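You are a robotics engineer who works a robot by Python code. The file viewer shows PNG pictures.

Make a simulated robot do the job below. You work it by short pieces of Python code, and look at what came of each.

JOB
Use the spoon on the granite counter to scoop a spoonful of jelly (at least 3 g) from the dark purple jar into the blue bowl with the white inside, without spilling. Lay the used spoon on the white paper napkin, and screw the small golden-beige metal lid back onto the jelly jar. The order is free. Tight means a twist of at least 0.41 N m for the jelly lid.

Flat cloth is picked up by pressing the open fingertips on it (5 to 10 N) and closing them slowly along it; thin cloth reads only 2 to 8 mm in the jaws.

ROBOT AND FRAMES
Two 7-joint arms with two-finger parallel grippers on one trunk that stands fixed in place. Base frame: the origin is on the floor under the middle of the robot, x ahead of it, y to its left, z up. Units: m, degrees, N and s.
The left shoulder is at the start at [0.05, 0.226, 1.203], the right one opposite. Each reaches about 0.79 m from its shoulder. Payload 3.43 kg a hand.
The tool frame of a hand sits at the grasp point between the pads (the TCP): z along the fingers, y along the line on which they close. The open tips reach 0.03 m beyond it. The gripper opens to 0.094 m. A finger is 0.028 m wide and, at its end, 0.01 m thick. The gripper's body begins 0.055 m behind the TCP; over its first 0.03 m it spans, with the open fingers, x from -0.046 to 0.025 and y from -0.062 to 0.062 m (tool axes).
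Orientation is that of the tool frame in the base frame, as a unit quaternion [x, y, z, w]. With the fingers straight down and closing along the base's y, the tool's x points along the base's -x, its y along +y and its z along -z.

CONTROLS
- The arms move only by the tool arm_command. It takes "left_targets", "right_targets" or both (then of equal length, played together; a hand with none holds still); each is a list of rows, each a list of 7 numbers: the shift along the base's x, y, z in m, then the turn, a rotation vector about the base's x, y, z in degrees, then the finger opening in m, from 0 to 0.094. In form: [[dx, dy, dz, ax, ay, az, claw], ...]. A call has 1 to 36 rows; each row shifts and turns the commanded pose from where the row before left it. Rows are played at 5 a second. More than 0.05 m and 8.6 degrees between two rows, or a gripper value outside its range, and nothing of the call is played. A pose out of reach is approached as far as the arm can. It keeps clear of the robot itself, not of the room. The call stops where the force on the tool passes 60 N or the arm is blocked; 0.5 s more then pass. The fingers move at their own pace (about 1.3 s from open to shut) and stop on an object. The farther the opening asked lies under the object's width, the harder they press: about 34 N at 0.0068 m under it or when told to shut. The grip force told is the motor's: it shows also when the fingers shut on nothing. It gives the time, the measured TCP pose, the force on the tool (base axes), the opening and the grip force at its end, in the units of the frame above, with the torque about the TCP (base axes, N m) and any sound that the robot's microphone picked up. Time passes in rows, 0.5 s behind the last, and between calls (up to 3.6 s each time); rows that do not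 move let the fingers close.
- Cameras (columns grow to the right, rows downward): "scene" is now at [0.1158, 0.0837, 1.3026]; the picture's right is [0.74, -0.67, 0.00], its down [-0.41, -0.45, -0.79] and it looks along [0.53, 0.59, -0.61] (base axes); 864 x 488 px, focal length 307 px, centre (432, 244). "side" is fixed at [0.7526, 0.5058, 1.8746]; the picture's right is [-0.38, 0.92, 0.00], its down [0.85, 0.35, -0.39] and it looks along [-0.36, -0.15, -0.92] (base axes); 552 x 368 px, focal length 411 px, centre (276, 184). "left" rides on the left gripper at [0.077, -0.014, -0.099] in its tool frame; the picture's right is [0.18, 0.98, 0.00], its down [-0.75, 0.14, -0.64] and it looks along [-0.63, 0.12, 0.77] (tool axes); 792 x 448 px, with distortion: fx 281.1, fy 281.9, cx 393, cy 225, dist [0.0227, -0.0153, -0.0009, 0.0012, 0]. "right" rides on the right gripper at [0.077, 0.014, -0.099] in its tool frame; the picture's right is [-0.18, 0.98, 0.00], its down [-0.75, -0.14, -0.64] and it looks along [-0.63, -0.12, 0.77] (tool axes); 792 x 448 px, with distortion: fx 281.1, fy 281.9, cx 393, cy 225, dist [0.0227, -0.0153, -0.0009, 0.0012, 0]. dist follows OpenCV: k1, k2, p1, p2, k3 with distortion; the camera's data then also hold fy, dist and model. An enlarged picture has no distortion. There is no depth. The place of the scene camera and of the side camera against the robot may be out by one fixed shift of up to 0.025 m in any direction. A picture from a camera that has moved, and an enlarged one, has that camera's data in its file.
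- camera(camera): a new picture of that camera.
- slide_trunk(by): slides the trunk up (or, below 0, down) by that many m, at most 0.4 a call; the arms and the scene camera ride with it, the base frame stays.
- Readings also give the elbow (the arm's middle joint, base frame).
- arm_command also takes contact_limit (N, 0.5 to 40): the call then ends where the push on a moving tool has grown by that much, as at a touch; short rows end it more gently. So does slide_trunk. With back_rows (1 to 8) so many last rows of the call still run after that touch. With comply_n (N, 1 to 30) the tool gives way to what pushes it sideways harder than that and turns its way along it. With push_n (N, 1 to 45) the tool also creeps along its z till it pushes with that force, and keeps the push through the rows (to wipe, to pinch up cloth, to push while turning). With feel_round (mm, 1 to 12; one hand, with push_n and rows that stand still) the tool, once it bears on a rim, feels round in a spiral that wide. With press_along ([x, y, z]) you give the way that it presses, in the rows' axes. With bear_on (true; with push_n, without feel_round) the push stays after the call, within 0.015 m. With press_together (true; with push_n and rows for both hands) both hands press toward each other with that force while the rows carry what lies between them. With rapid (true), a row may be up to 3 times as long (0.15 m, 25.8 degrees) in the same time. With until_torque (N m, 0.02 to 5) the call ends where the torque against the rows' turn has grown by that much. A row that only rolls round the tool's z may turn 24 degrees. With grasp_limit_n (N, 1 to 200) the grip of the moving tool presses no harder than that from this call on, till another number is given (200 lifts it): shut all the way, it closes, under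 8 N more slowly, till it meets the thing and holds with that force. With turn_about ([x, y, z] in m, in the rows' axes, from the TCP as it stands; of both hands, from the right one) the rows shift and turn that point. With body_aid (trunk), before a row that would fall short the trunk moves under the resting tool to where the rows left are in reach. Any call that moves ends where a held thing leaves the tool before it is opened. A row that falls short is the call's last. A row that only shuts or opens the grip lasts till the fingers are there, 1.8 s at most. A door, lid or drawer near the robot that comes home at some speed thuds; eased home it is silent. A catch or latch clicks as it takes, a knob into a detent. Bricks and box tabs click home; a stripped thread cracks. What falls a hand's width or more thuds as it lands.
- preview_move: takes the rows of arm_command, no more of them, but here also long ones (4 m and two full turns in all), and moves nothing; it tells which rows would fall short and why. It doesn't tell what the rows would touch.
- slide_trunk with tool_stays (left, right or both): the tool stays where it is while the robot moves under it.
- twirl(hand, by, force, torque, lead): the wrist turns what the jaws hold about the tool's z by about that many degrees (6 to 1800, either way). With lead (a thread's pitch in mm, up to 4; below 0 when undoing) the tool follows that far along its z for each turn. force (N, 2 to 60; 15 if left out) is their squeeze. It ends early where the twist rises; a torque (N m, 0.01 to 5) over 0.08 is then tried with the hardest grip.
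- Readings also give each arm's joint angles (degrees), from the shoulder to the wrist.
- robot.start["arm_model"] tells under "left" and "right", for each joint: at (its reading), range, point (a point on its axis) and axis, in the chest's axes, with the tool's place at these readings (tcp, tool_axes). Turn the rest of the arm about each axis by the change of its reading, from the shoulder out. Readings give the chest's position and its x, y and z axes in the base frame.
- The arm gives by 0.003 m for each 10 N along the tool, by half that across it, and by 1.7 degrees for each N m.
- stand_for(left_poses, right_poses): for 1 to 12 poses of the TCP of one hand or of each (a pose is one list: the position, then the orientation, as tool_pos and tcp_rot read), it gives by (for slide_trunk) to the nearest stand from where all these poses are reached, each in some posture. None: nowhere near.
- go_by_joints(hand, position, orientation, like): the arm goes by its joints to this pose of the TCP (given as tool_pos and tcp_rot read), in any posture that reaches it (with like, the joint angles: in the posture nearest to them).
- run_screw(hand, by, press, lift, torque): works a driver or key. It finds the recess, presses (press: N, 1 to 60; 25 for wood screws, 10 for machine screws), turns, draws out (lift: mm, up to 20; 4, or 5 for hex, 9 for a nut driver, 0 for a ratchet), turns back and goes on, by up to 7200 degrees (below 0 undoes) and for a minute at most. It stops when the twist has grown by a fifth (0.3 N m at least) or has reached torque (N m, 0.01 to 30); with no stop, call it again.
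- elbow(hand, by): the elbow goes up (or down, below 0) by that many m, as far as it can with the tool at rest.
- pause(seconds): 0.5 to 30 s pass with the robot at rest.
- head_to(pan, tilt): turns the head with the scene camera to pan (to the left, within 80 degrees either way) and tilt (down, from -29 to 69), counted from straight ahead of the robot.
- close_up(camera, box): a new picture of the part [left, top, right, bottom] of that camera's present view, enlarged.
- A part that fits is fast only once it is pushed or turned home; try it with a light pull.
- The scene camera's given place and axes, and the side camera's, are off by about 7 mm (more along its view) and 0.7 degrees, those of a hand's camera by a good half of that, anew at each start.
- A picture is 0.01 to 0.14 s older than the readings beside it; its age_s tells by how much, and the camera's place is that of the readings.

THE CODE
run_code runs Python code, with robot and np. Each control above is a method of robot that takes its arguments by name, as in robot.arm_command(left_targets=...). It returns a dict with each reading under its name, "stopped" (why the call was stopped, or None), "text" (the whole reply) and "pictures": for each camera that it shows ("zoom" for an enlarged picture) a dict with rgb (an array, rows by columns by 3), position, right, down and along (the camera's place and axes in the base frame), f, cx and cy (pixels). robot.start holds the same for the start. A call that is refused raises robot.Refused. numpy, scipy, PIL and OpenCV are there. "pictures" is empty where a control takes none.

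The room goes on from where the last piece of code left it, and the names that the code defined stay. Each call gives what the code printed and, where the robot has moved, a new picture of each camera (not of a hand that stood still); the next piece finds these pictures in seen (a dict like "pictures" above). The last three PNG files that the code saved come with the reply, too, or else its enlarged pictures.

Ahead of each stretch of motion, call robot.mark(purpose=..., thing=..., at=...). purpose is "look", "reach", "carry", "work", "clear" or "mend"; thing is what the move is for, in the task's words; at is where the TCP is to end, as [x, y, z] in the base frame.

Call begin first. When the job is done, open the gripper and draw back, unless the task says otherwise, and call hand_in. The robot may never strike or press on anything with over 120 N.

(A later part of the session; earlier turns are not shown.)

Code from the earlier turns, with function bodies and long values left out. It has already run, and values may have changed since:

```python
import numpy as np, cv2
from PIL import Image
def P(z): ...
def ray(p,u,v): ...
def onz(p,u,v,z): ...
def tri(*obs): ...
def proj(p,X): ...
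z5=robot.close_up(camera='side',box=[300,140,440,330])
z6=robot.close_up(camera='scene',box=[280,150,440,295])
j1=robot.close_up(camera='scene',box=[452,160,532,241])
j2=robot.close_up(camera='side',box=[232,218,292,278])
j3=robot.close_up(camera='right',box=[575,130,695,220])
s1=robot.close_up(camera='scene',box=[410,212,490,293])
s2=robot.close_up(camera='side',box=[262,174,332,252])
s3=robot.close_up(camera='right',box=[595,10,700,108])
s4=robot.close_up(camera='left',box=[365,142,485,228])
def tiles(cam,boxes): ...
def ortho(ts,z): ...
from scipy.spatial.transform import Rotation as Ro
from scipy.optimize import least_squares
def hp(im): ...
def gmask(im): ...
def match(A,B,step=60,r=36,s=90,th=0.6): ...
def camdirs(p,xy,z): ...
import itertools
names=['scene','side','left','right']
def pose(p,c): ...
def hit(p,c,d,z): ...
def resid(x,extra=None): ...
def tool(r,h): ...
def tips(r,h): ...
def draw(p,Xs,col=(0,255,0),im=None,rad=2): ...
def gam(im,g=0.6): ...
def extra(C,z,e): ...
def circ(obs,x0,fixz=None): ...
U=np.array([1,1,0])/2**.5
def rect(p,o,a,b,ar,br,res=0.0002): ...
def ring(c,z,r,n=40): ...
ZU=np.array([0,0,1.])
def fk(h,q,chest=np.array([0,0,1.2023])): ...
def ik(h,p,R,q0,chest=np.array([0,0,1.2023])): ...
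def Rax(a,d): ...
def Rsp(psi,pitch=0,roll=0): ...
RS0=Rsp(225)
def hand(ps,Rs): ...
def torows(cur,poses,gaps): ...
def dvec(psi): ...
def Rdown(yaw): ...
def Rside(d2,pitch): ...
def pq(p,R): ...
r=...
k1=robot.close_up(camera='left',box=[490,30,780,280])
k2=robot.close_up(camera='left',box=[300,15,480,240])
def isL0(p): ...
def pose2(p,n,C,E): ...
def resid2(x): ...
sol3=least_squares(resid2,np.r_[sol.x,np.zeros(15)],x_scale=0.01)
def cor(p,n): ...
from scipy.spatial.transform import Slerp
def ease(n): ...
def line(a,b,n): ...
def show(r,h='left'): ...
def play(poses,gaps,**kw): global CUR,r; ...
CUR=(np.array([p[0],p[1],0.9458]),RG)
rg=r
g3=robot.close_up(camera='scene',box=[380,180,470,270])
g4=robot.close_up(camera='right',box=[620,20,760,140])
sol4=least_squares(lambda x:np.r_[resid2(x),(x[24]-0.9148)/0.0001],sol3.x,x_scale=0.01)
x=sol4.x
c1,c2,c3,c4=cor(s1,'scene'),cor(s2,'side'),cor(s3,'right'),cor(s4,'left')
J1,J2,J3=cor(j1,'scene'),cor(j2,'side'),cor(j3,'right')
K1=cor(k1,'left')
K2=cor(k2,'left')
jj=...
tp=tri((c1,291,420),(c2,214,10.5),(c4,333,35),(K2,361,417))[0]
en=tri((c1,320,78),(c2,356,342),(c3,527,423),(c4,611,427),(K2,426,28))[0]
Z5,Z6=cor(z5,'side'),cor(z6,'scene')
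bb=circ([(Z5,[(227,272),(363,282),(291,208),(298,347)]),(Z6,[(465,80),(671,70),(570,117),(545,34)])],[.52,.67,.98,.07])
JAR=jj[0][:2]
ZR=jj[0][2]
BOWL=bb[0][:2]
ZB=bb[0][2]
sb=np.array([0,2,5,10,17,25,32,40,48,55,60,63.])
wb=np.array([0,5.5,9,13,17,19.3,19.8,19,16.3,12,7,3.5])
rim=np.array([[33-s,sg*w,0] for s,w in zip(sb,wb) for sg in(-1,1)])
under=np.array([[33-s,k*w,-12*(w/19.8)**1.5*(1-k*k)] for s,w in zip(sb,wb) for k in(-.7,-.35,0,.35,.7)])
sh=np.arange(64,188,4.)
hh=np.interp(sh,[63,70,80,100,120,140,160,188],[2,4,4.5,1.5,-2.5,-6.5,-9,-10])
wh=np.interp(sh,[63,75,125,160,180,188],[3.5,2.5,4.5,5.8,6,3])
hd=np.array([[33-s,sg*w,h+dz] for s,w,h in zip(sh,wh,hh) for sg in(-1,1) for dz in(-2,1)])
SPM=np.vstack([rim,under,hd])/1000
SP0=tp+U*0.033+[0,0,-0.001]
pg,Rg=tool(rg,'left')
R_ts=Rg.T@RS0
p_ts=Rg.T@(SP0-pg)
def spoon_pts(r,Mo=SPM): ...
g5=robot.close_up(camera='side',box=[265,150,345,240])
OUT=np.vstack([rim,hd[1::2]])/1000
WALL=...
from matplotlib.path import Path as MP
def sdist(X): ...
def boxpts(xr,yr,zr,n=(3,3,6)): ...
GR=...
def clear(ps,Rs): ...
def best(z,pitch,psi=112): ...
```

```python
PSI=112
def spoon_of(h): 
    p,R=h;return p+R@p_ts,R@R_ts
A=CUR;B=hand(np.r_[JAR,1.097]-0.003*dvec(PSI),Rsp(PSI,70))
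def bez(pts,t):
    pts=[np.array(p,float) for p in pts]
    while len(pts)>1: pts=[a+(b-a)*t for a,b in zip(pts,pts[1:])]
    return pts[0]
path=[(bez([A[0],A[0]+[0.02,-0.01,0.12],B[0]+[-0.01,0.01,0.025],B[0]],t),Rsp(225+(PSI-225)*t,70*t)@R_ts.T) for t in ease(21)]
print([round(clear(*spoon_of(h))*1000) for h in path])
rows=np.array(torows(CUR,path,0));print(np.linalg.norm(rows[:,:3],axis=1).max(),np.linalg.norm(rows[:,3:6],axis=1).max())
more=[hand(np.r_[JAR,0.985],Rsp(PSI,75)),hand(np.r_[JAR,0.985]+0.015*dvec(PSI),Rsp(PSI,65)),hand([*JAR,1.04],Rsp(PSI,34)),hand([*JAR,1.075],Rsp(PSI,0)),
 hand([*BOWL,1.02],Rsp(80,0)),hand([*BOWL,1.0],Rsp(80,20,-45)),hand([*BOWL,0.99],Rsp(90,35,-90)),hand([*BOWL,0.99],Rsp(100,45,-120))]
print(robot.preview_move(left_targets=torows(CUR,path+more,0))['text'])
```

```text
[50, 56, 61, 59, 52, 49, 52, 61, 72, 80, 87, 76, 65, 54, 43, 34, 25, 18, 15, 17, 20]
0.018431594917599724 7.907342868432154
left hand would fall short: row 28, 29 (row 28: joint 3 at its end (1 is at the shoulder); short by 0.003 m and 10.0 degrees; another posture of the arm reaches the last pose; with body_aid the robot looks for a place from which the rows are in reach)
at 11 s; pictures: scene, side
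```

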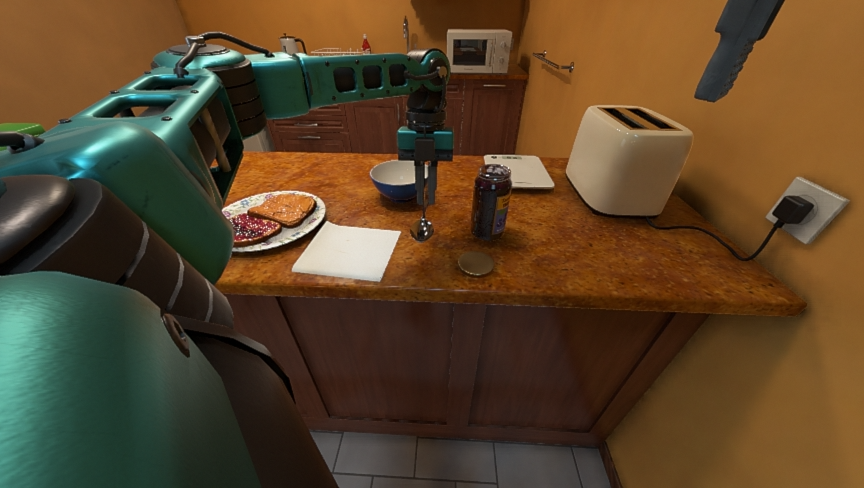

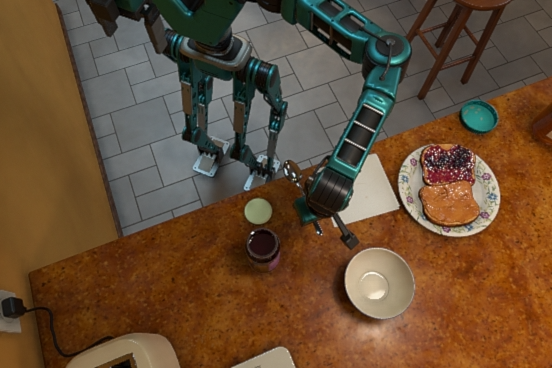

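```python
pre=[path[6],path[13],path[-1]]+more[:4]
def Rfinal(az,up,tipdown):
    # spoon's back points to azimuth az, raised by up; tip is tipdown degrees under the level, toward the left of az
    n=-(dvec(az)*np.cos(np.radians(up))+ZU*np.sin(np.radians(up)))
    l=dvec(az+90);dn=np.cross(n,l);dn=dn if dn[2]<0 else -dn
    x=l*np.cos(np.radians(tipdown))+dn*np.sin(np.radians(tipdown))
    return np.stack([x,np.cross(n,x),n],1)
for az,up,td in ((0,30,70),(-10,30,60),(-20,30,45),(-10,30,45),(0,30,90),(20,30,90),(-30,30,35)):
    Ra=Rsp(80,0);Rb=Rfinal(az,up,td);sl=Slerp([0,1],Ro.from_matrix([Ra,Rb]))
    dp=[hand([*BOWL,1.015-0.02*t],sl(t).as_matrix()) for t in np.linspace(0,1,9)]
    q=np.array([103,62,-106,60,-90,87,-103.])
    for h in dp: q,e=ik('left',*h,q)
    print(az,up,td,q.round(),round(e,1),fk('left',q)[2][5].round(3),robot.preview_move(left_targets=torows(CUR,pre+dp,0))['text'])
```

```text
0 30 70 [ 134.  111. -147.   85.   51.   35. -172.] 27.1 [0.256 0.612 1.038] left hand would fall short: row 16 (row 16: joint 3, 7 at its end (1 is at the shoulder); short by 0.018 m and 17.0 degrees; another posture of the arm reaches the last pose; with body_aid the robot looks for a place from which the rows are in reach)
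-10 30 60 [ 108.   91. -147.   70.   66.   65. -172.] 28.0 [0.267 0.652 1.019] left hand would fall short: row 16 (row 16: joint 3, 7 at its end (1 is at the shoulder); short by 0.017 m and 16.0 degrees; another posture of the arm reaches the last pose; with body_aid the robot looks for a place from which the rows are in reach)
-20 30 45 [ 170.  135. -147.   72.  -18.   51. -150.] 11.2 [0.261 0.633 0.986] left hand would fall short: row 15, 16 (row 15: joint 3, 7 at its end (1 is at the shoulder); short by 0.008 m and 8.0 degrees; another posture of the arm reaches the last pose; with body_aid the robot looks for a place from which the rows are in reach)
-10 30 45 [ 170.  140. -147.   80.  -18.   39. -156.] 6.8 [0.272 0.594 0.983] left hand would fall short: row 15, 16 (row 15: joint 3, 7 at its end (1 is at the shoulder); short by 0.009 m and 12.0 degrees; another posture of the arm reaches the last pose; with body_aid the robot looks for a place from which the rows are in reach)
0 30 90 [  65.   89. -106.   67.   80.   65. -156.] 0.0 [0.272 0.655 1.013] every row is in reach
20 30 90 [ 170.  140. -147.   88.   12.   13. -150.] 3.1 [0.284 0.57  1.015] left hand would fall short: row 15, 16 (row 15: joint 3, 7 at its end (1 is at the shoulder); short by 0.006 m and 7.0 degrees; another posture of the arm reaches the last pose; with body_aid the robot looks for a place from which the rows are in reach)
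-30 30 35 [ 170.  133. -147.   67.  -19.   61. -155.] 22.3 [0.251 0.648 0.977] left hand would fall short: row 15, 16 (row 15: joint 3, 7 at its end (1 is at the shoulder); short by 0.015 m and 15.0 degrees; another posture of the arm reaches the last pose; with body_aid the robot looks for a place from which the rows are in reach)
at 11 s; pictures: scene, side
```

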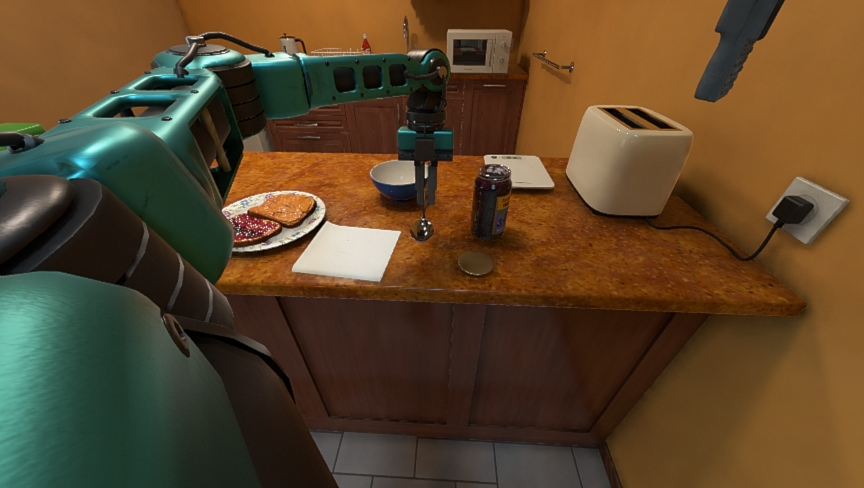

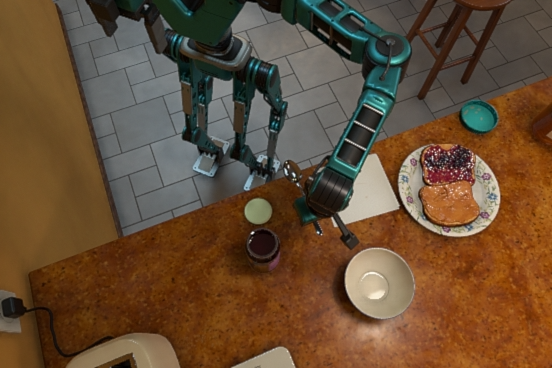

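```python
robot.mark(purpose='carry',thing='spoon',at=[*map(float,path[-1][0])])
play(path,0.0)
def boxat(cam,X,w,h):
    p=cor(robot.camera(camera=cam)['pictures'][cam],cam);u,v=proj(p,X)[0];H,W=p['rgb'].shape[:2]
    l=int(np.clip(u-w/2,0,W-w));t=int(np.clip(v-h/2,0,H-h));return cor(robot.close_up(camera=cam,box=[l,t,l+w,t+h]),cam)
def jarviews(z=1.075):
    global v1,v2,v3
    X=np.r_[JAR,z];v1=boxat('scene',X,144,81);v2=boxat('right',X,160,90);v3=boxat('side',X,92,61)
    for p,fn in ((v1,'a.png'),(v2,'b.png'),(v3,'c.png')):
        im=draw(p,spoon_pts(r,OUT),im=gam(p['rgb'],0.75),rad=1);im=draw(p,ring(JAR,ZR,0.0267),(0,255,255),im=im,rad=1);Image.fromarray(im).save(fn)
jarviews()
```

```text
stopped: None
time_s: 15.8
left_tool_pos: [0.566, 0.3802, 1.212]
left_tcp_rot: [0.709, -0.479, 0.427, 0.291]
left_ft_force: [-0.5, -0.4, -0.5]
left_ft_torque: [-0.01, 0.01, -0.01]
left_finger_gap: 0.0102
left_finger_force: 34.0
left_joint angles: [97.1, 58.3, -80.0, 50.4, -37.8, 85.6, -70.6]
left_elbow: [0.2231, 0.4725, 1.2286]
left joints allow a turn about the tool's z of: [100.0, -250.0]
chest position: [0.0001, -0.0008, 1.2033]
at 16 s; pictures: scene, left, side, a.png, b.png, c.png
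```

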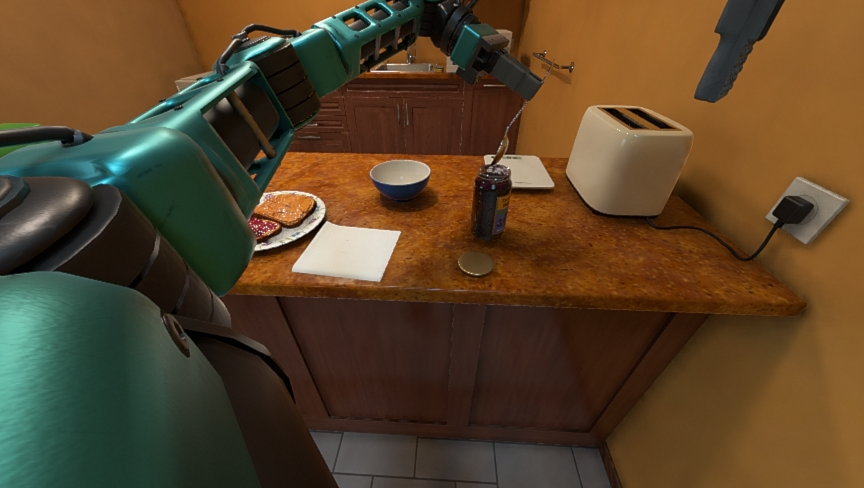

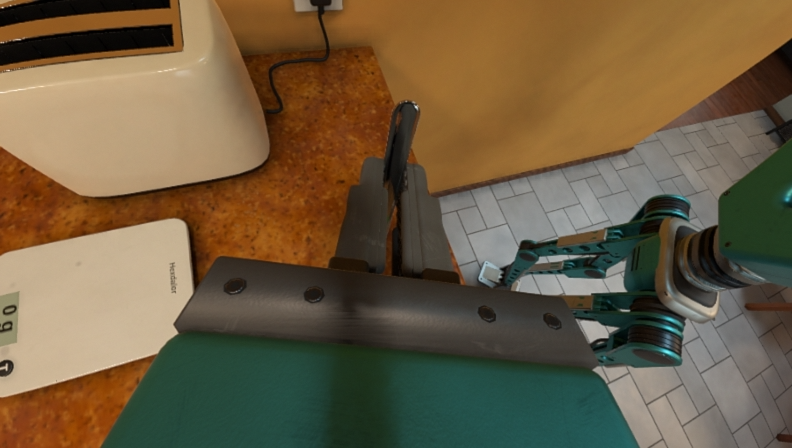

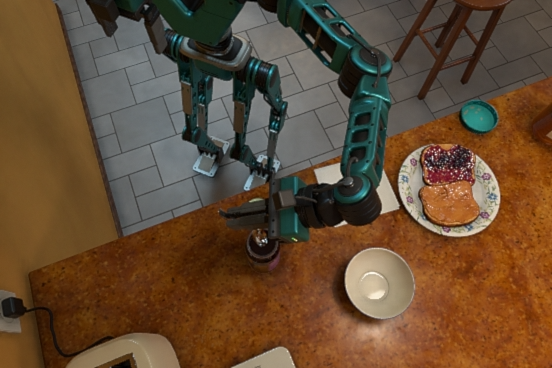

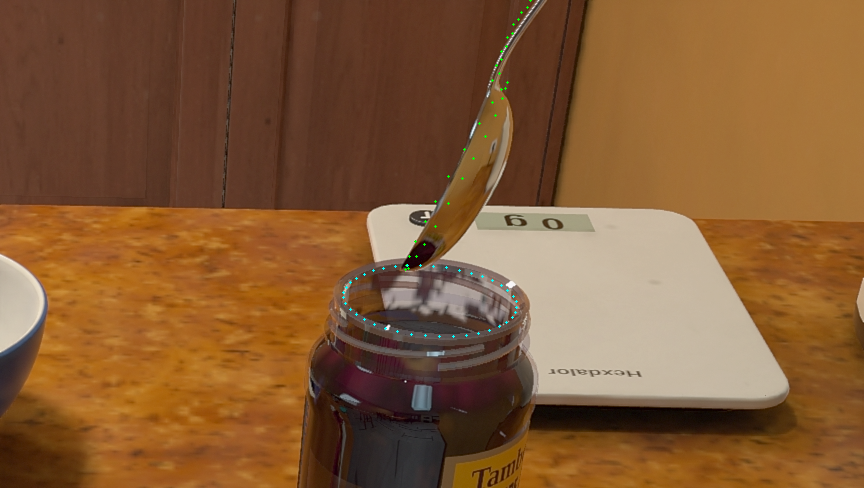

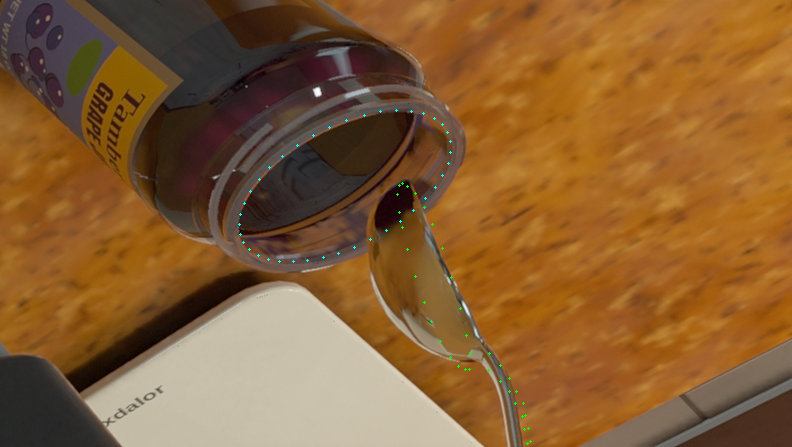

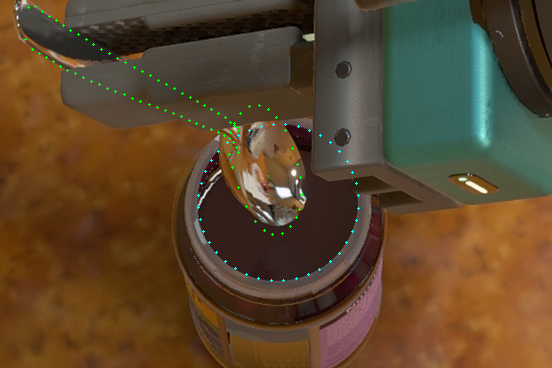

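```python
OFF=np.array([-0.0028,-0.0008,0])
def spoon_pts(r,Mo=SPM):
    p,R=tool(r,'left');return p+OFF+(p_ts+Mo@R_ts.T)@R.T
w=boxat('scene',np.r_[JAR,1.14]+[0.01,-0.025,0],176,100)
im=gam(w['rgb'],.75);im2=draw(w,spoon_pts(r,SPM),im=im.copy(),rad=1)
Image.fromarray(np.hstack([im[:,280:650],im2[:,280:650]])).resize((1480,976),Image.LANCZOS).save('a.png')
```

```text
at 16 s; pictures: a.png
```

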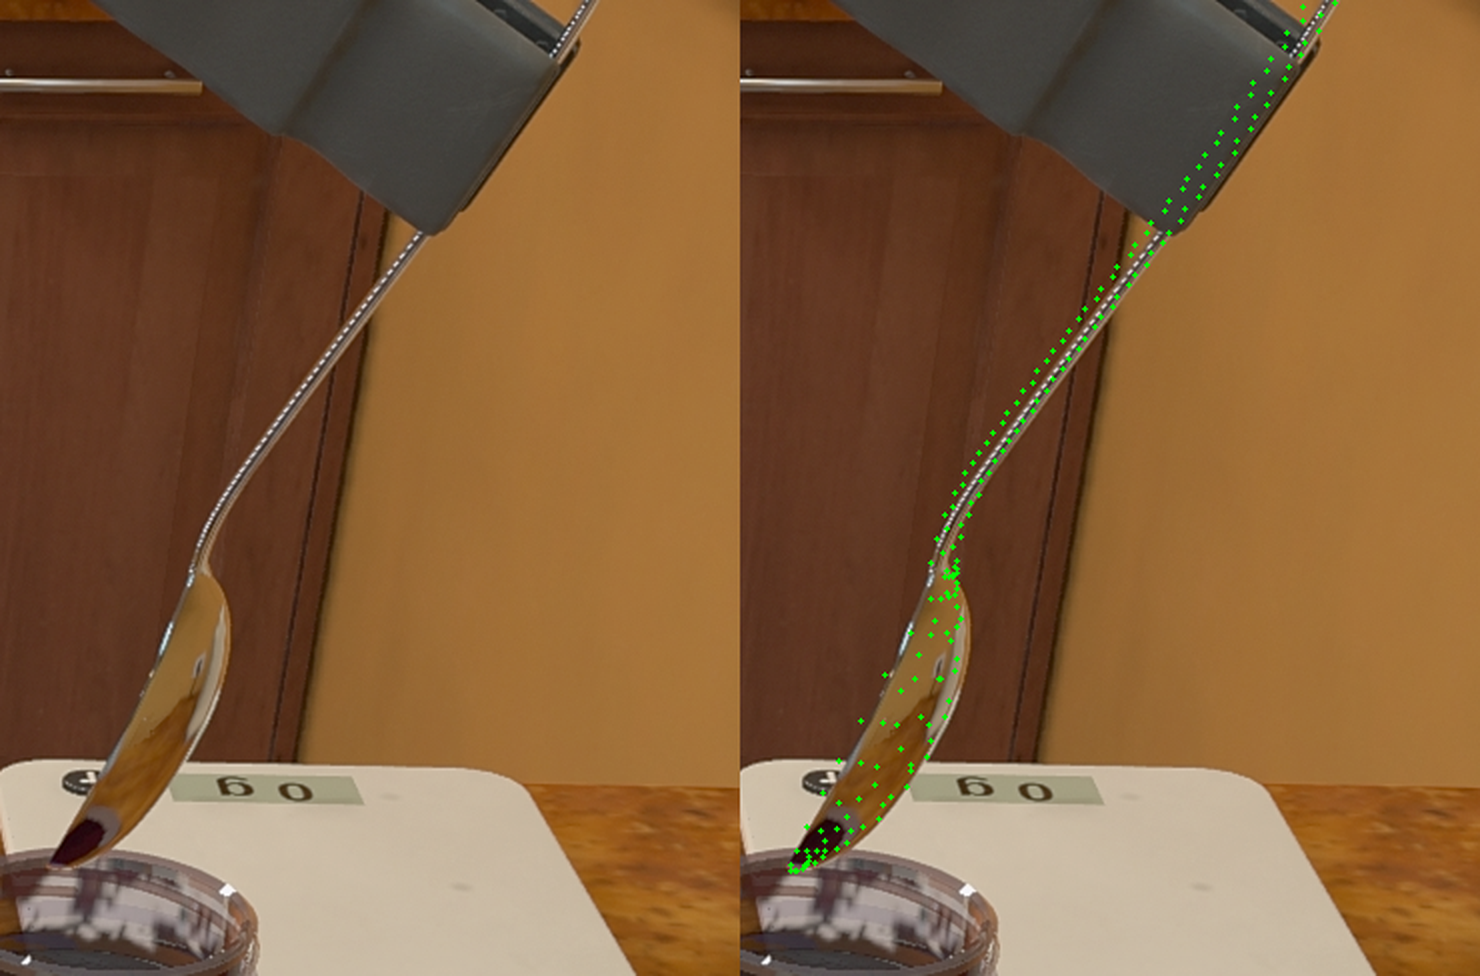

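```python
def jp(z,pitch,o,psi=PSI): return hand(np.r_[JAR,z]+o/1000*dvec(psi)-OFF,Rsp(psi,pitch))
def jclear(h):
    ps,Rs=spoon_of(h);return round(clear(ps+OFF,Rs)*1000,1)
zs=1.097+(0.981-1.097)*ease(14)
path=[jp(z,np.interp(z,[0.98,1.02,1.097],[75,77,70]),np.interp(z,[0.98,1.0,1.03,1.06,1.097],[8,2,0,0,-3])) for z in zs]
print([jclear(h) for h in path])
robot.mark(purpose='work',thing='jelly in the dark purple jar',at=[*map(float,path[-1][0])])
play(path,0.0,contact_limit=5)
jarviews(1.04)
```

```text
[np.float64(17.3), np.float64(14.0), np.float64(10.5), np.float64(8.1), np.float64(6.8), np.float64(6.7), np.float64(6.7), np.float64(7.6), np.float64(10.7), np.float64(13.1), np.float64(13.1), np.float64(12.0), np.float64(10.3), np.float64(9.2)]
stopped: None
time_s: 21.0
left_tool_pos: [0.5605, 0.4014, 1.0975]
left_tcp_rot: [0.691, -0.465, 0.457, 0.313]
left_ft_force: [-0.1, -0.6, -1.0]
left_ft_torque: [-0.03, -0.02, 0.02]
left_finger_gap: 0.0103
left_finger_force: 34.6
left_joint angles: [79.0, 60.9, -76.6, 49.3, -29.4, 80.9, -86.4]
left_elbow: [0.2126, 0.4812, 1.1756]
left joints allow a turn about the tool's z of: [90.0, -270.0]
chest position: [0.0, -0.0007, 1.2033]
at 21 s; pictures: scene, left, side, a.png, b.png, c.png
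```

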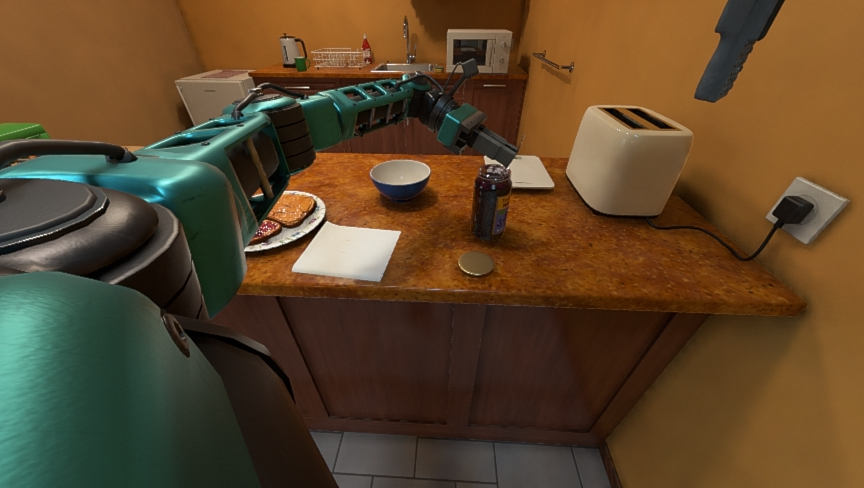

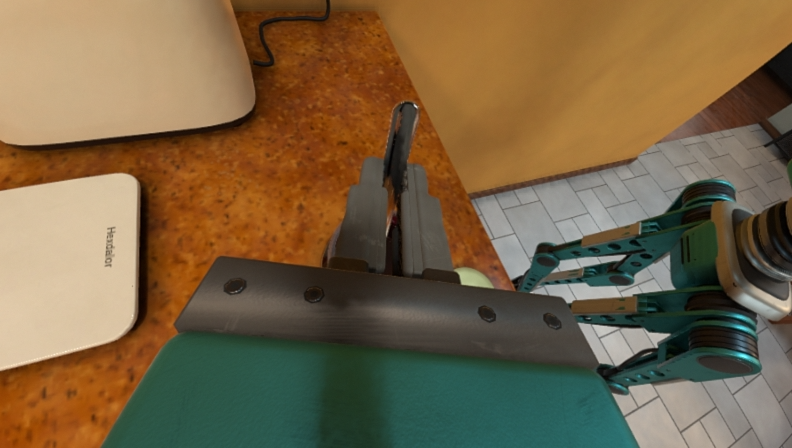

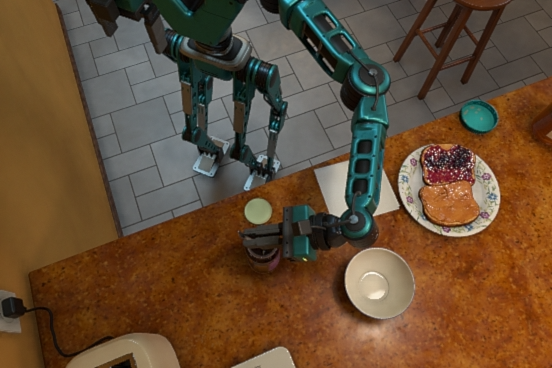

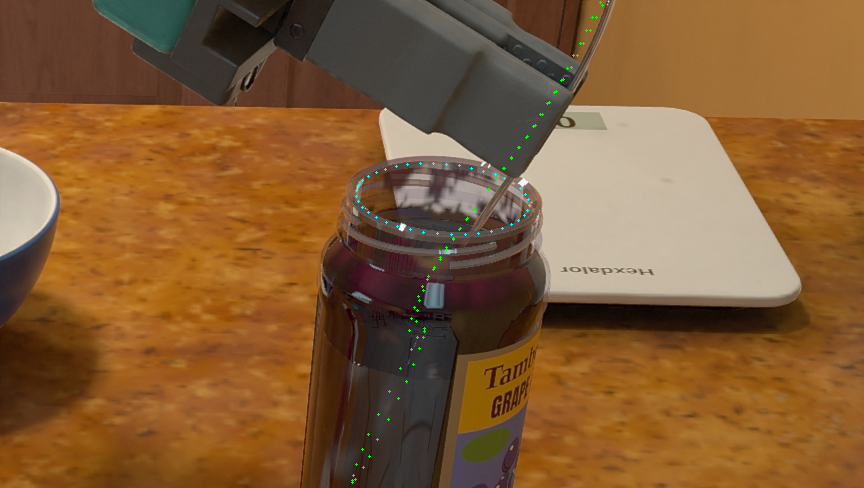

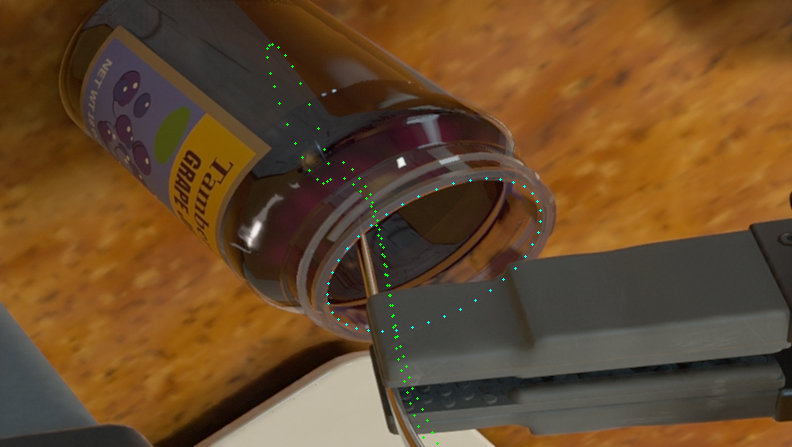

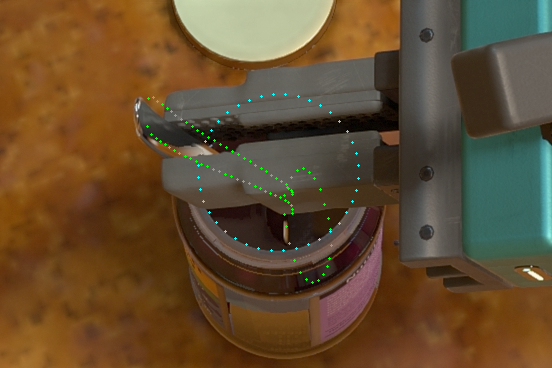

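```python
print(CUR[0],tool(r,'left')[0])
OFF=np.array([-0.0025,-0.0008,0])-0.0015*dvec(PSI)
key=np.array([[0.981,75,7],[0.982,69,13.5],[0.987,65,14.5],[0.995,62,13.3],[1.005,57.5,11.3],[1.015,53,9.2],[1.025,47,6.3],[1.035,40,3.2],[1.043,37,1.2],[1.050,36,-1.8],[1.056,32,-4.5],[1.062,26,-5],[1.068,16,-3],[1.073,6,-1],[1.076,0,0]])
n=24;tt=np.linspace(0,len(key)-1,n+1)[1:]
path=[jp(*[np.interp(t,np.arange(len(key)),key[:,k]) for k in range(3)]) for t in tt]
print([float(jclear(h)) for h in path])
print(robot.preview_move(left_targets=torows(CUR,path,0))['text'])
assert min(jclear(h) for h in path)>2.5
robot.mark(purpose='work',thing='jelly in the dark purple jar',at=[*map(float,path[-1][0])])
play(path,0.0)
jarviews(1.06)
for p,fn in ((v1,'a.png'),(v2,'b.png'),(v3,'c.png')): Image.fromarray(gam(p['rgb'],.75)).save(fn)
```

```text
[0.561  0.4005 1.0972] [0.5605 0.4014 1.0975]
[7.2, 5.8, 4.2, 3.6, 3.7, 3.7, 3.6, 3.7, 4.0, 4.1, 4.0, 3.8, 4.4, 4.2, 4.4, 3.5, 2.9, 2.4, 1.5, -1.0, 2.9, 7.5, 10.2, 12.7]
every row is in reach
Traceback (most recent call last):
  File "code30", line 9, in <module>
    assert min(jclear(h) for h in path)>2.5
           ^^^^^^^^^^^^^^^^^^^^^^^^^^^^^^^^
AssertionError
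at 21 s; pictures: scene, side
```

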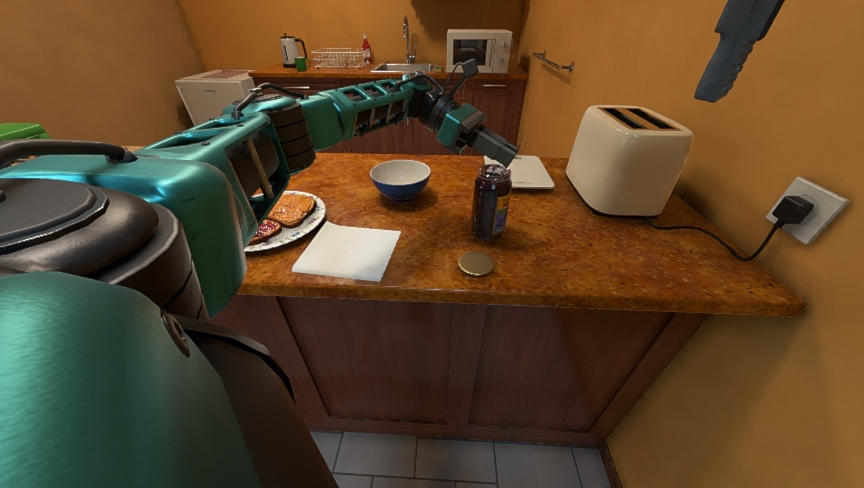

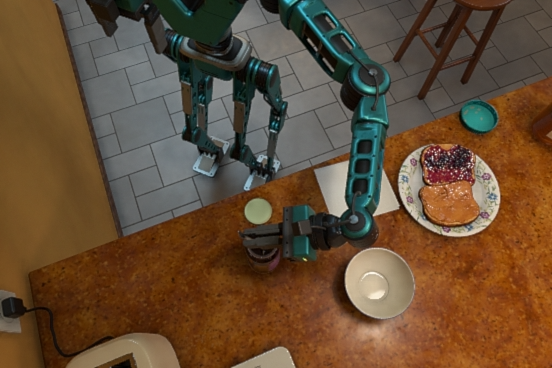

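```python
sd_=np.arange(0,63.1,1.5);wd_=np.interp(sd_,sb,wb);dd_=np.interp(sd_,[0,5,10,17,25,35,45,52,58,63],[1,4,6.5,9.3,11.3,12,11.8,10,6.5,2])
under=np.array([[33-s,k*w,-d*(1-k*k)] for s,w,d in zip(sd_,wd_,dd_) for k in np.linspace(-1,1,11)])
SPM=np.vstack([rim,under,hd])/1000
key=np.array([[0.981,75,7],[0.982,69,13.5],[0.987,65,14.5],[0.995,62,13.3],[1.005,57.5,11.3],[1.015,53,9.2],[1.025,47,6.3],[1.035,40,3.2],[1.043,39,1.2],[1.051,39,-1.8],[1.058,37,-4.5],[1.065,33,-5],[1.071,22,-3],[1.075,9,-1],[1.077,0,0]])
for k in key[7:13]: k[2]=best(k[0],k[1])[0]*1000
print(key[7:13])
path=[jp(*[np.interp(t,np.arange(len(key)),key[:,k]) for k in range(3)]) for t in tt]
print([float(jclear(h)) for h in path])
assert min(jclear(h) for h in path)>2.8
robot.mark(purpose='work',thing='jelly in the dark purple jar',at=[*map(float,path[-1][0])])
play(path,0.0)
jarviews(1.06)
for p,fn in ((v1,'a.png'),(v2,'b.png'),(v3,'c.png')): Image.fromarray(gam(p['rgb'],.75)).save(fn)
```

```text
[[  1.035  40.      3.5  ]
 [  1.043  39.      2.5  ]
 [  1.051  39.     -0.5  ]
 [  1.058  37.     -3.5  ]
 [  1.065  33.     -6.5  ]
 [  1.071  22.    -10.   ]]
[7.2, 5.8, 4.2, 3.6, 3.7, 3.7, 3.6, 3.7, 4.0, 4.1, 4.0, 4.1, 4.6, 4.6, 3.8, 3.7, 3.5, 4.5, 5.3, 5.6, 4.5, 8.0, 11.0, 12.1]
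stopped: None
time_s: 26.4
left_tool_pos: [0.6016, 0.2984, 1.0978]
left_tcp_rot: [0.829, -0.555, -0.057, -0.041]
left_ft_force: [1.4, 0.6, 0.0]
left_ft_torque: [0.04, 0.03, 0.0]
left_finger_gap: 0.0102
left_finger_force: 33.9
left_joint angles: [104.2, 25.6, -106.5, 43.9, -80.1, 97.1, -51.4]
left_elbow: [0.3234, 0.3418, 1.2684]
left joints allow a turn about the tool's z of: [120.0, -220.0]
chest position: [-0.001, 0.0004, 1.2058]
at 27 s; pictures: scene, left, side, a.png, b.png, c.png
```

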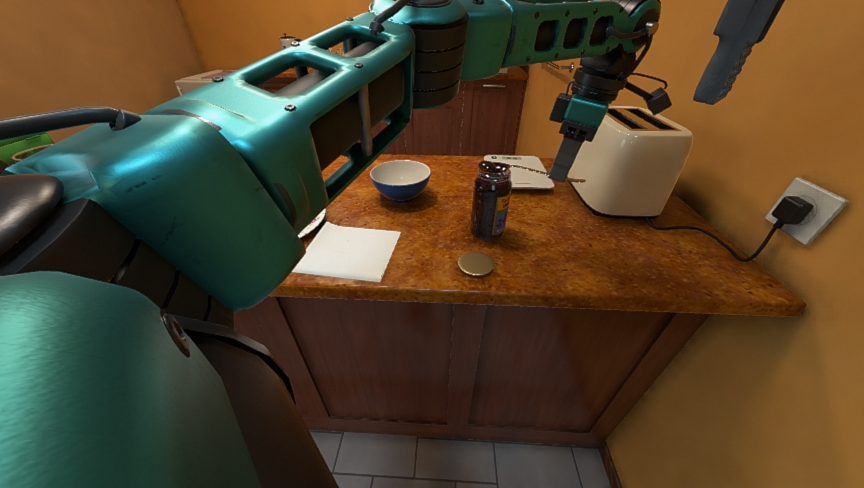

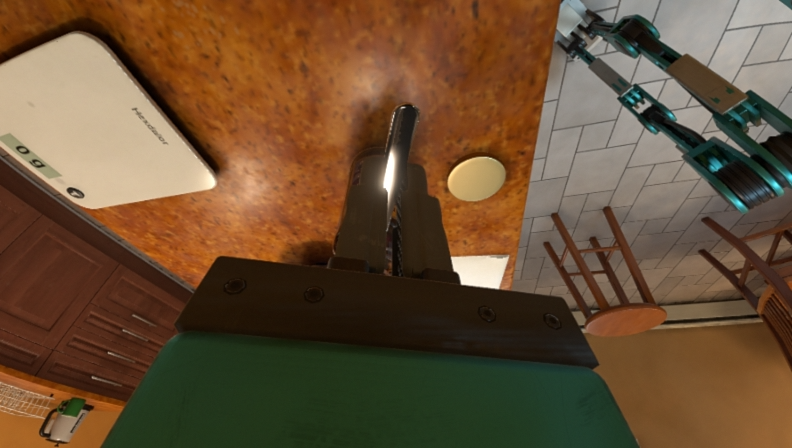

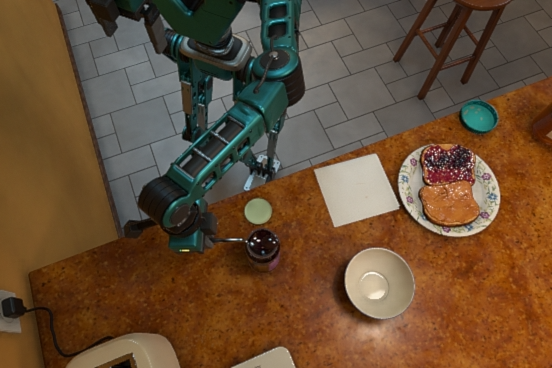

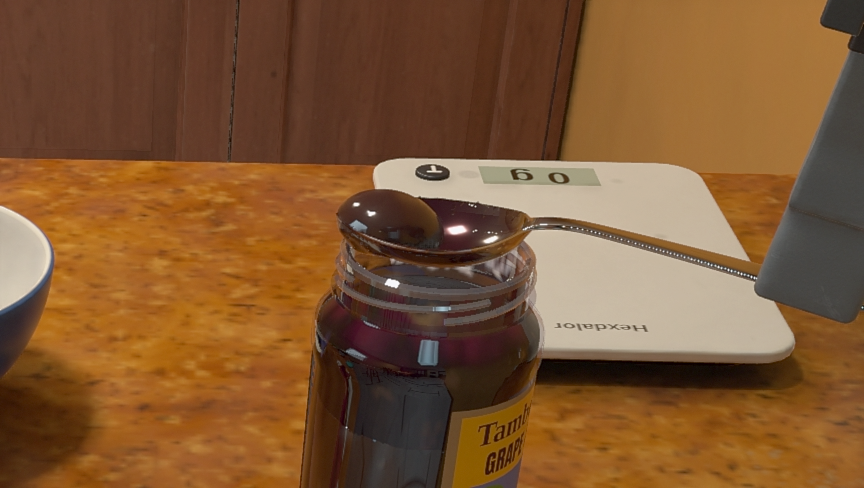

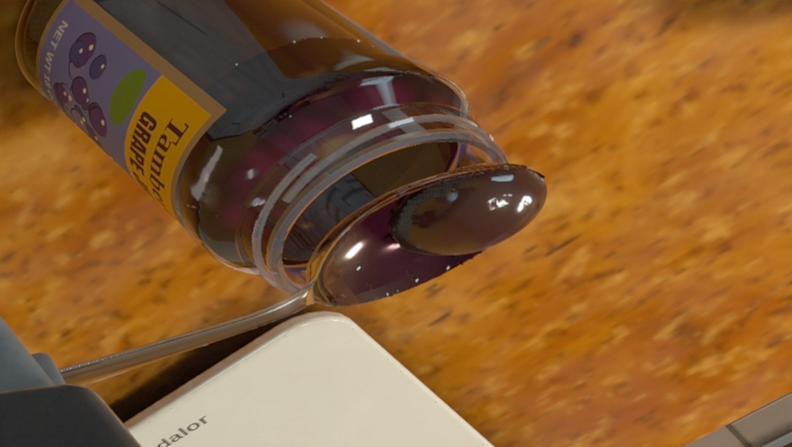

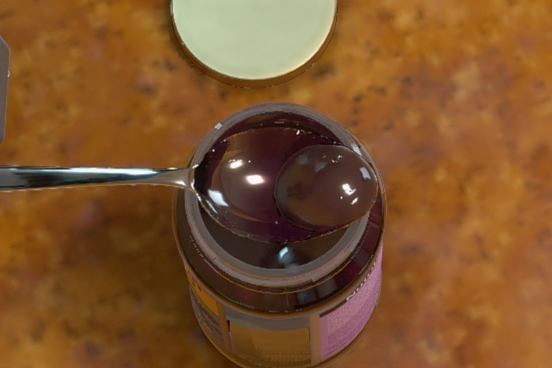

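```python
ps0,Rs0=spoon_of(CUR)
BL=np.array([0.014,0,0.002])
def bp(Rs,z): return hand(np.r_[BOWL,z]-Rs@BL,Rs)
pe=spoon_of(bp(Rsp(80),1.012))[0]
carry=[hand(bez([ps0,ps0+[-0.005,0.05,0.035],pe+[0,-0.04,0.09],pe],t),Rsp(PSI+(80-PSI)*t)) for t in (lambda t:0.2*t+0.8*(3*t**2-2*t**3))(np.arange(1,19)/18)]
def bclear(h):
    ps,Rs=spoon_of(h);X=np.vstack([ps+SPM@Rs.T,h[0]+GR@h[1].T]);rr=np.linalg.norm(X[:,:2]-BOWL,axis=1)
    d=np.where(X[:,2]>ZB,np.hypot(rr-0.074,X[:,2]-ZB),np.abs(np.hypot(rr,(X[:,2]-ZB)*1.2)-0.073));return round(float(d.min())*1000),round(float((h[0]+GR@h[1].T)[:,2].min()),3)
print([float(jclear(h)) for h in carry]);print([bclear(h) for h in carry[-5:]])
SL=Slerp([0,1],Ro.from_matrix([Rsp(80),Rfinal(0,30,90)]))
def tipp(t): return bp(SL(t).as_matrix(),np.interp(t,[0,0.5,0.8,1],[1.012,0.972,0.965,0.98]))
for t in np.linspace(0,1,11): print(round(t,1),round(np.degrees(np.arccos(SL(t).as_matrix()[2,2]))),bclear(tipp(t)),jclear(tipp(t)))
print(robot.preview_move(left_targets=torows(CUR,carry+[tipp(t) for t in np.linspace(0,1,17)[1:]],0))['text'])
```

```text
[14.2, 15.4, 17.0, 19.9, 23.2, 27.7, 25.6, 22.3, 18.9, 13.1, 7.6, 14.3, 31.2, 41.2, 52.2, 43.0, 35.4, 31.1]
[(54, 1.032), (48, 1.021), (41, 1.011), (32, 1.003), (27, 0.998)]
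0.0 0 (27, 0.998) 31.1
0.1 13 (30, 1.008) 59.1
0.2 26 (34, 1.017) 59.3
0.3 39 (38, 1.026) 71.9
0.4 52 (41, 1.035) 86.7
0.5 64 (39, 1.042) 108.5
0.6 77 (36, 1.038) 132.7
0.7 89 (33, 1.029) 154.4
0.8 100 (30, 1.015) 177.2
0.9 111 (39, 0.983) 196.0
1.0 120 (48, 0.954) 197.2
every row is in reach
at 27 s; pictures: scene, side
```

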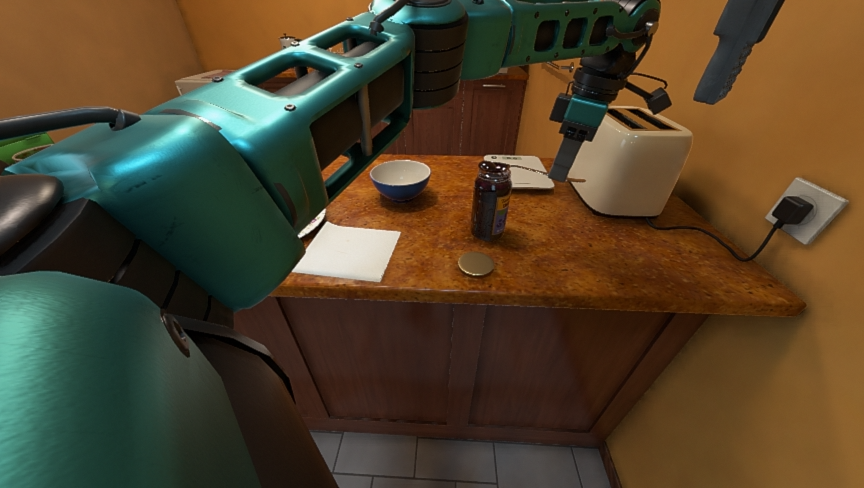

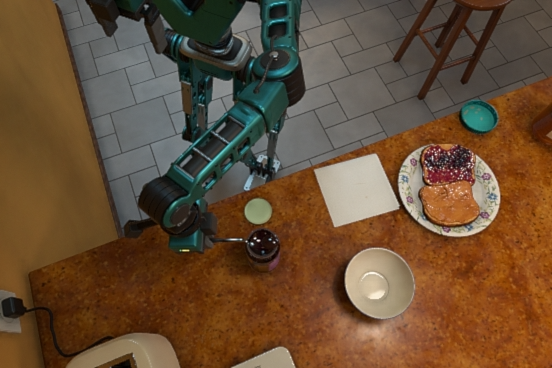

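```python
carry=[hand(bez([ps0,ps0+[-0.01,0.05,0.04],pe+[-0.005,-0.02,0.115],pe],t),Rsp(PSI+(80-PSI)*t)) for t in (lambda t:0.2*t+0.8*(3*t**2-2*t**3))(np.arange(1,19)/18)]
print([float(jclear(h)) for h in carry]);assert min(jclear(h) for h in carry)>12
tp_=[tipp(t) for t in np.linspace(0,0.7,15)[1:]]
robot.mark(purpose='carry',thing='spoonful of jelly',at=[*map(float,carry[-1][0])])
play(carry,0.0)
def bowlviews(z=0.98):
    global v1,v2,v3
    X=np.r_[BOWL,z];v1=boxat('scene',X,144,81);v2=boxat('right',X,160,90);v3=boxat('side',X,120,80)
    for p,fn in ((v1,'a.png'),(v2,'b.png'),(v3,'c.png')): Image.fromarray(p['rgb']).save(fn)
bowlviews();arr=v1
if not r['stopped']:
    robot.mark(purpose='work',thing='spoonful of jelly into the blue bowl',at=[*map(float,tp_[-1][0])])
    play(tp_,0.0)
bowlviews();Image.fromarray(arr['rgb']).save('b.png')
```

```text
[14.4, 16.1, 18.6, 22.8, 27.8, 33.2, 33.0, 32.2, 30.1, 25.3, 20.1, 24.7, 39.6, 49.2, 56.7, 46.4, 36.7, 31.1]
stopped: None
time_s: 31.1
left_tool_pos: [0.4998, 0.5273, 1.0292]
left_tcp_rot: [-0.644, 0.762, 0.042, 0.052]
left_ft_force: [-0.6, 0.4, -1.1]
left_ft_torque: [-0.06, -0.01, 0.02]
left_finger_gap: 0.0102
left_finger_force: 33.8
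left_joint angles: [104.6, 63.0, -110.6, 65.5, -88.5, 84.8, -97.9]
left_elbow: [0.1986, 0.4893, 1.2348]
left joints allow a turn about the tool's z of: [70.0, -270.0]
chest position: [-0.0001, -0.0, 1.2023]
stopped: None
time_s: 34.5
left_tool_pos: [0.487, 0.6136, 1.0864]
left_tcp_rot: [0.697, -0.294, 0.653, -0.02]
left_ft_force: [0.0, -0.2, -0.8]
left_ft_torque: [-0.02, 0.04, 0.0]
left_finger_gap: 0.0102
left_finger_force: 33.4
left_joint angles: [76.1, 89.2, -95.2, 61.9, 12.4, 49.2, -129.7]
left_elbow: [0.0729, 0.5317, 1.1949]
left joints allow a turn about the tool's z of: [40.0, -300.0]
chest position: [-0.0001, -0.0, 1.2023]
at 35 s; pictures: scene, left, side, a.png, c.png, b.png
```

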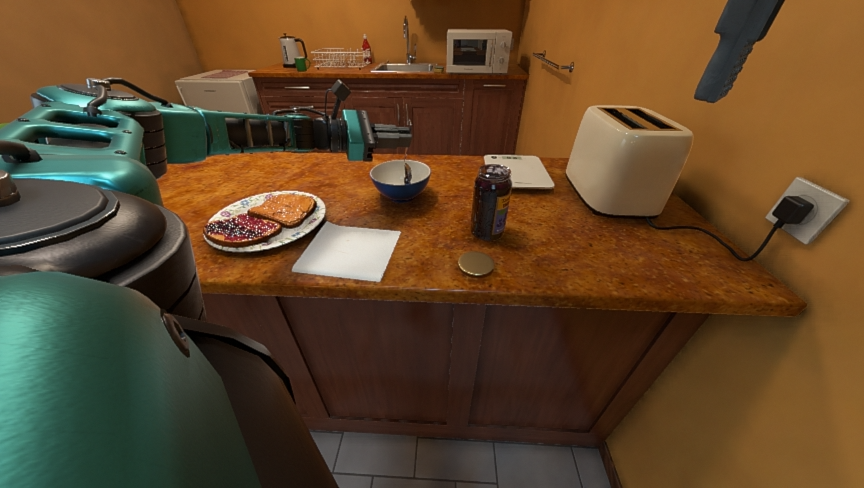

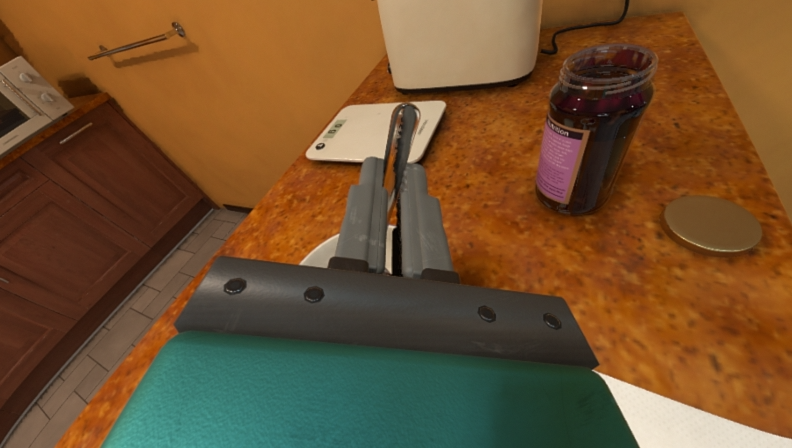

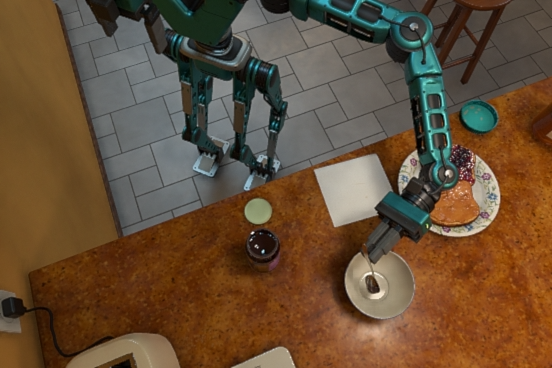

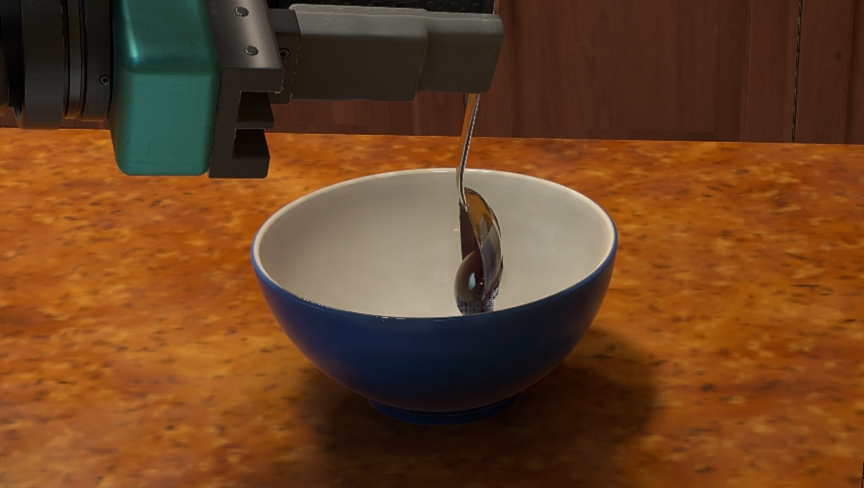

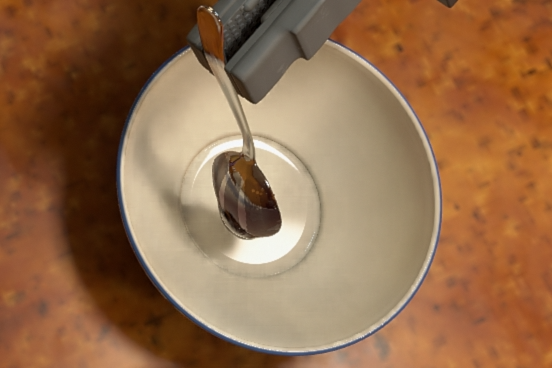

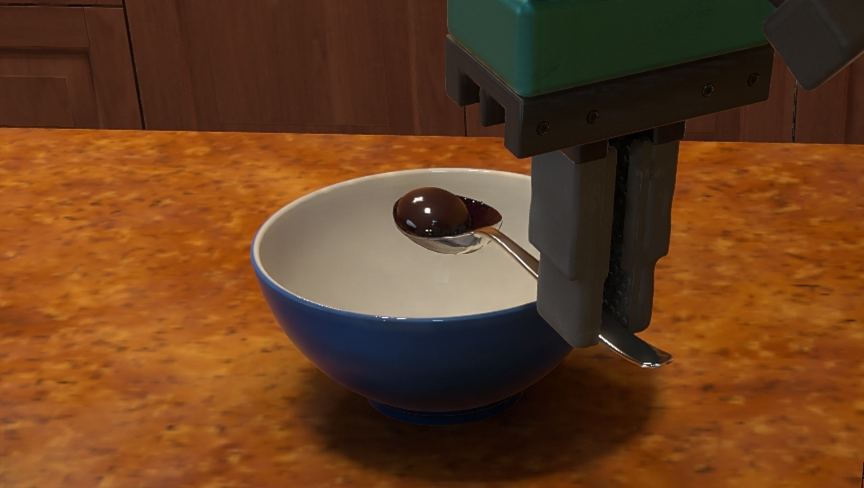

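```python
tp_=[tipp(0.7+0.26*t) for t in ease(7)]
robot.mark(purpose='work',thing='spoonful of jelly into the blue bowl',at=[*map(float,tp_[-1][0])])
play(tp_+[tp_[-1]]*8,0.0)
bowlviews()
```

```text
stopped: None
time_s: 37.8
left_tool_pos: [0.4488, 0.6511, 1.0843]
left_tcp_rot: [0.582, -0.042, 0.812, -0.002]
left_ft_force: [-1.3, 0.4, 0.2]
left_mean force: [0.19, -0.01, -0.39]
left_ft_torque: [-0.01, 0.03, 0.02]
left_finger_gap: 0.0102
left_finger_force: 34.1
left_joint angles: [64.2, 89.7, -103.7, 66.5, 72.4, 62.7, -154.4]
left_elbow: [0.0655, 0.5284, 1.1898]
left joints allow a turn about the tool's z of: [10.0, -320.0]
chest position: [-0.0001, -0.0, 1.2023]
at 38 s; pictures: scene, left, side, a.png, b.png, c.png
```

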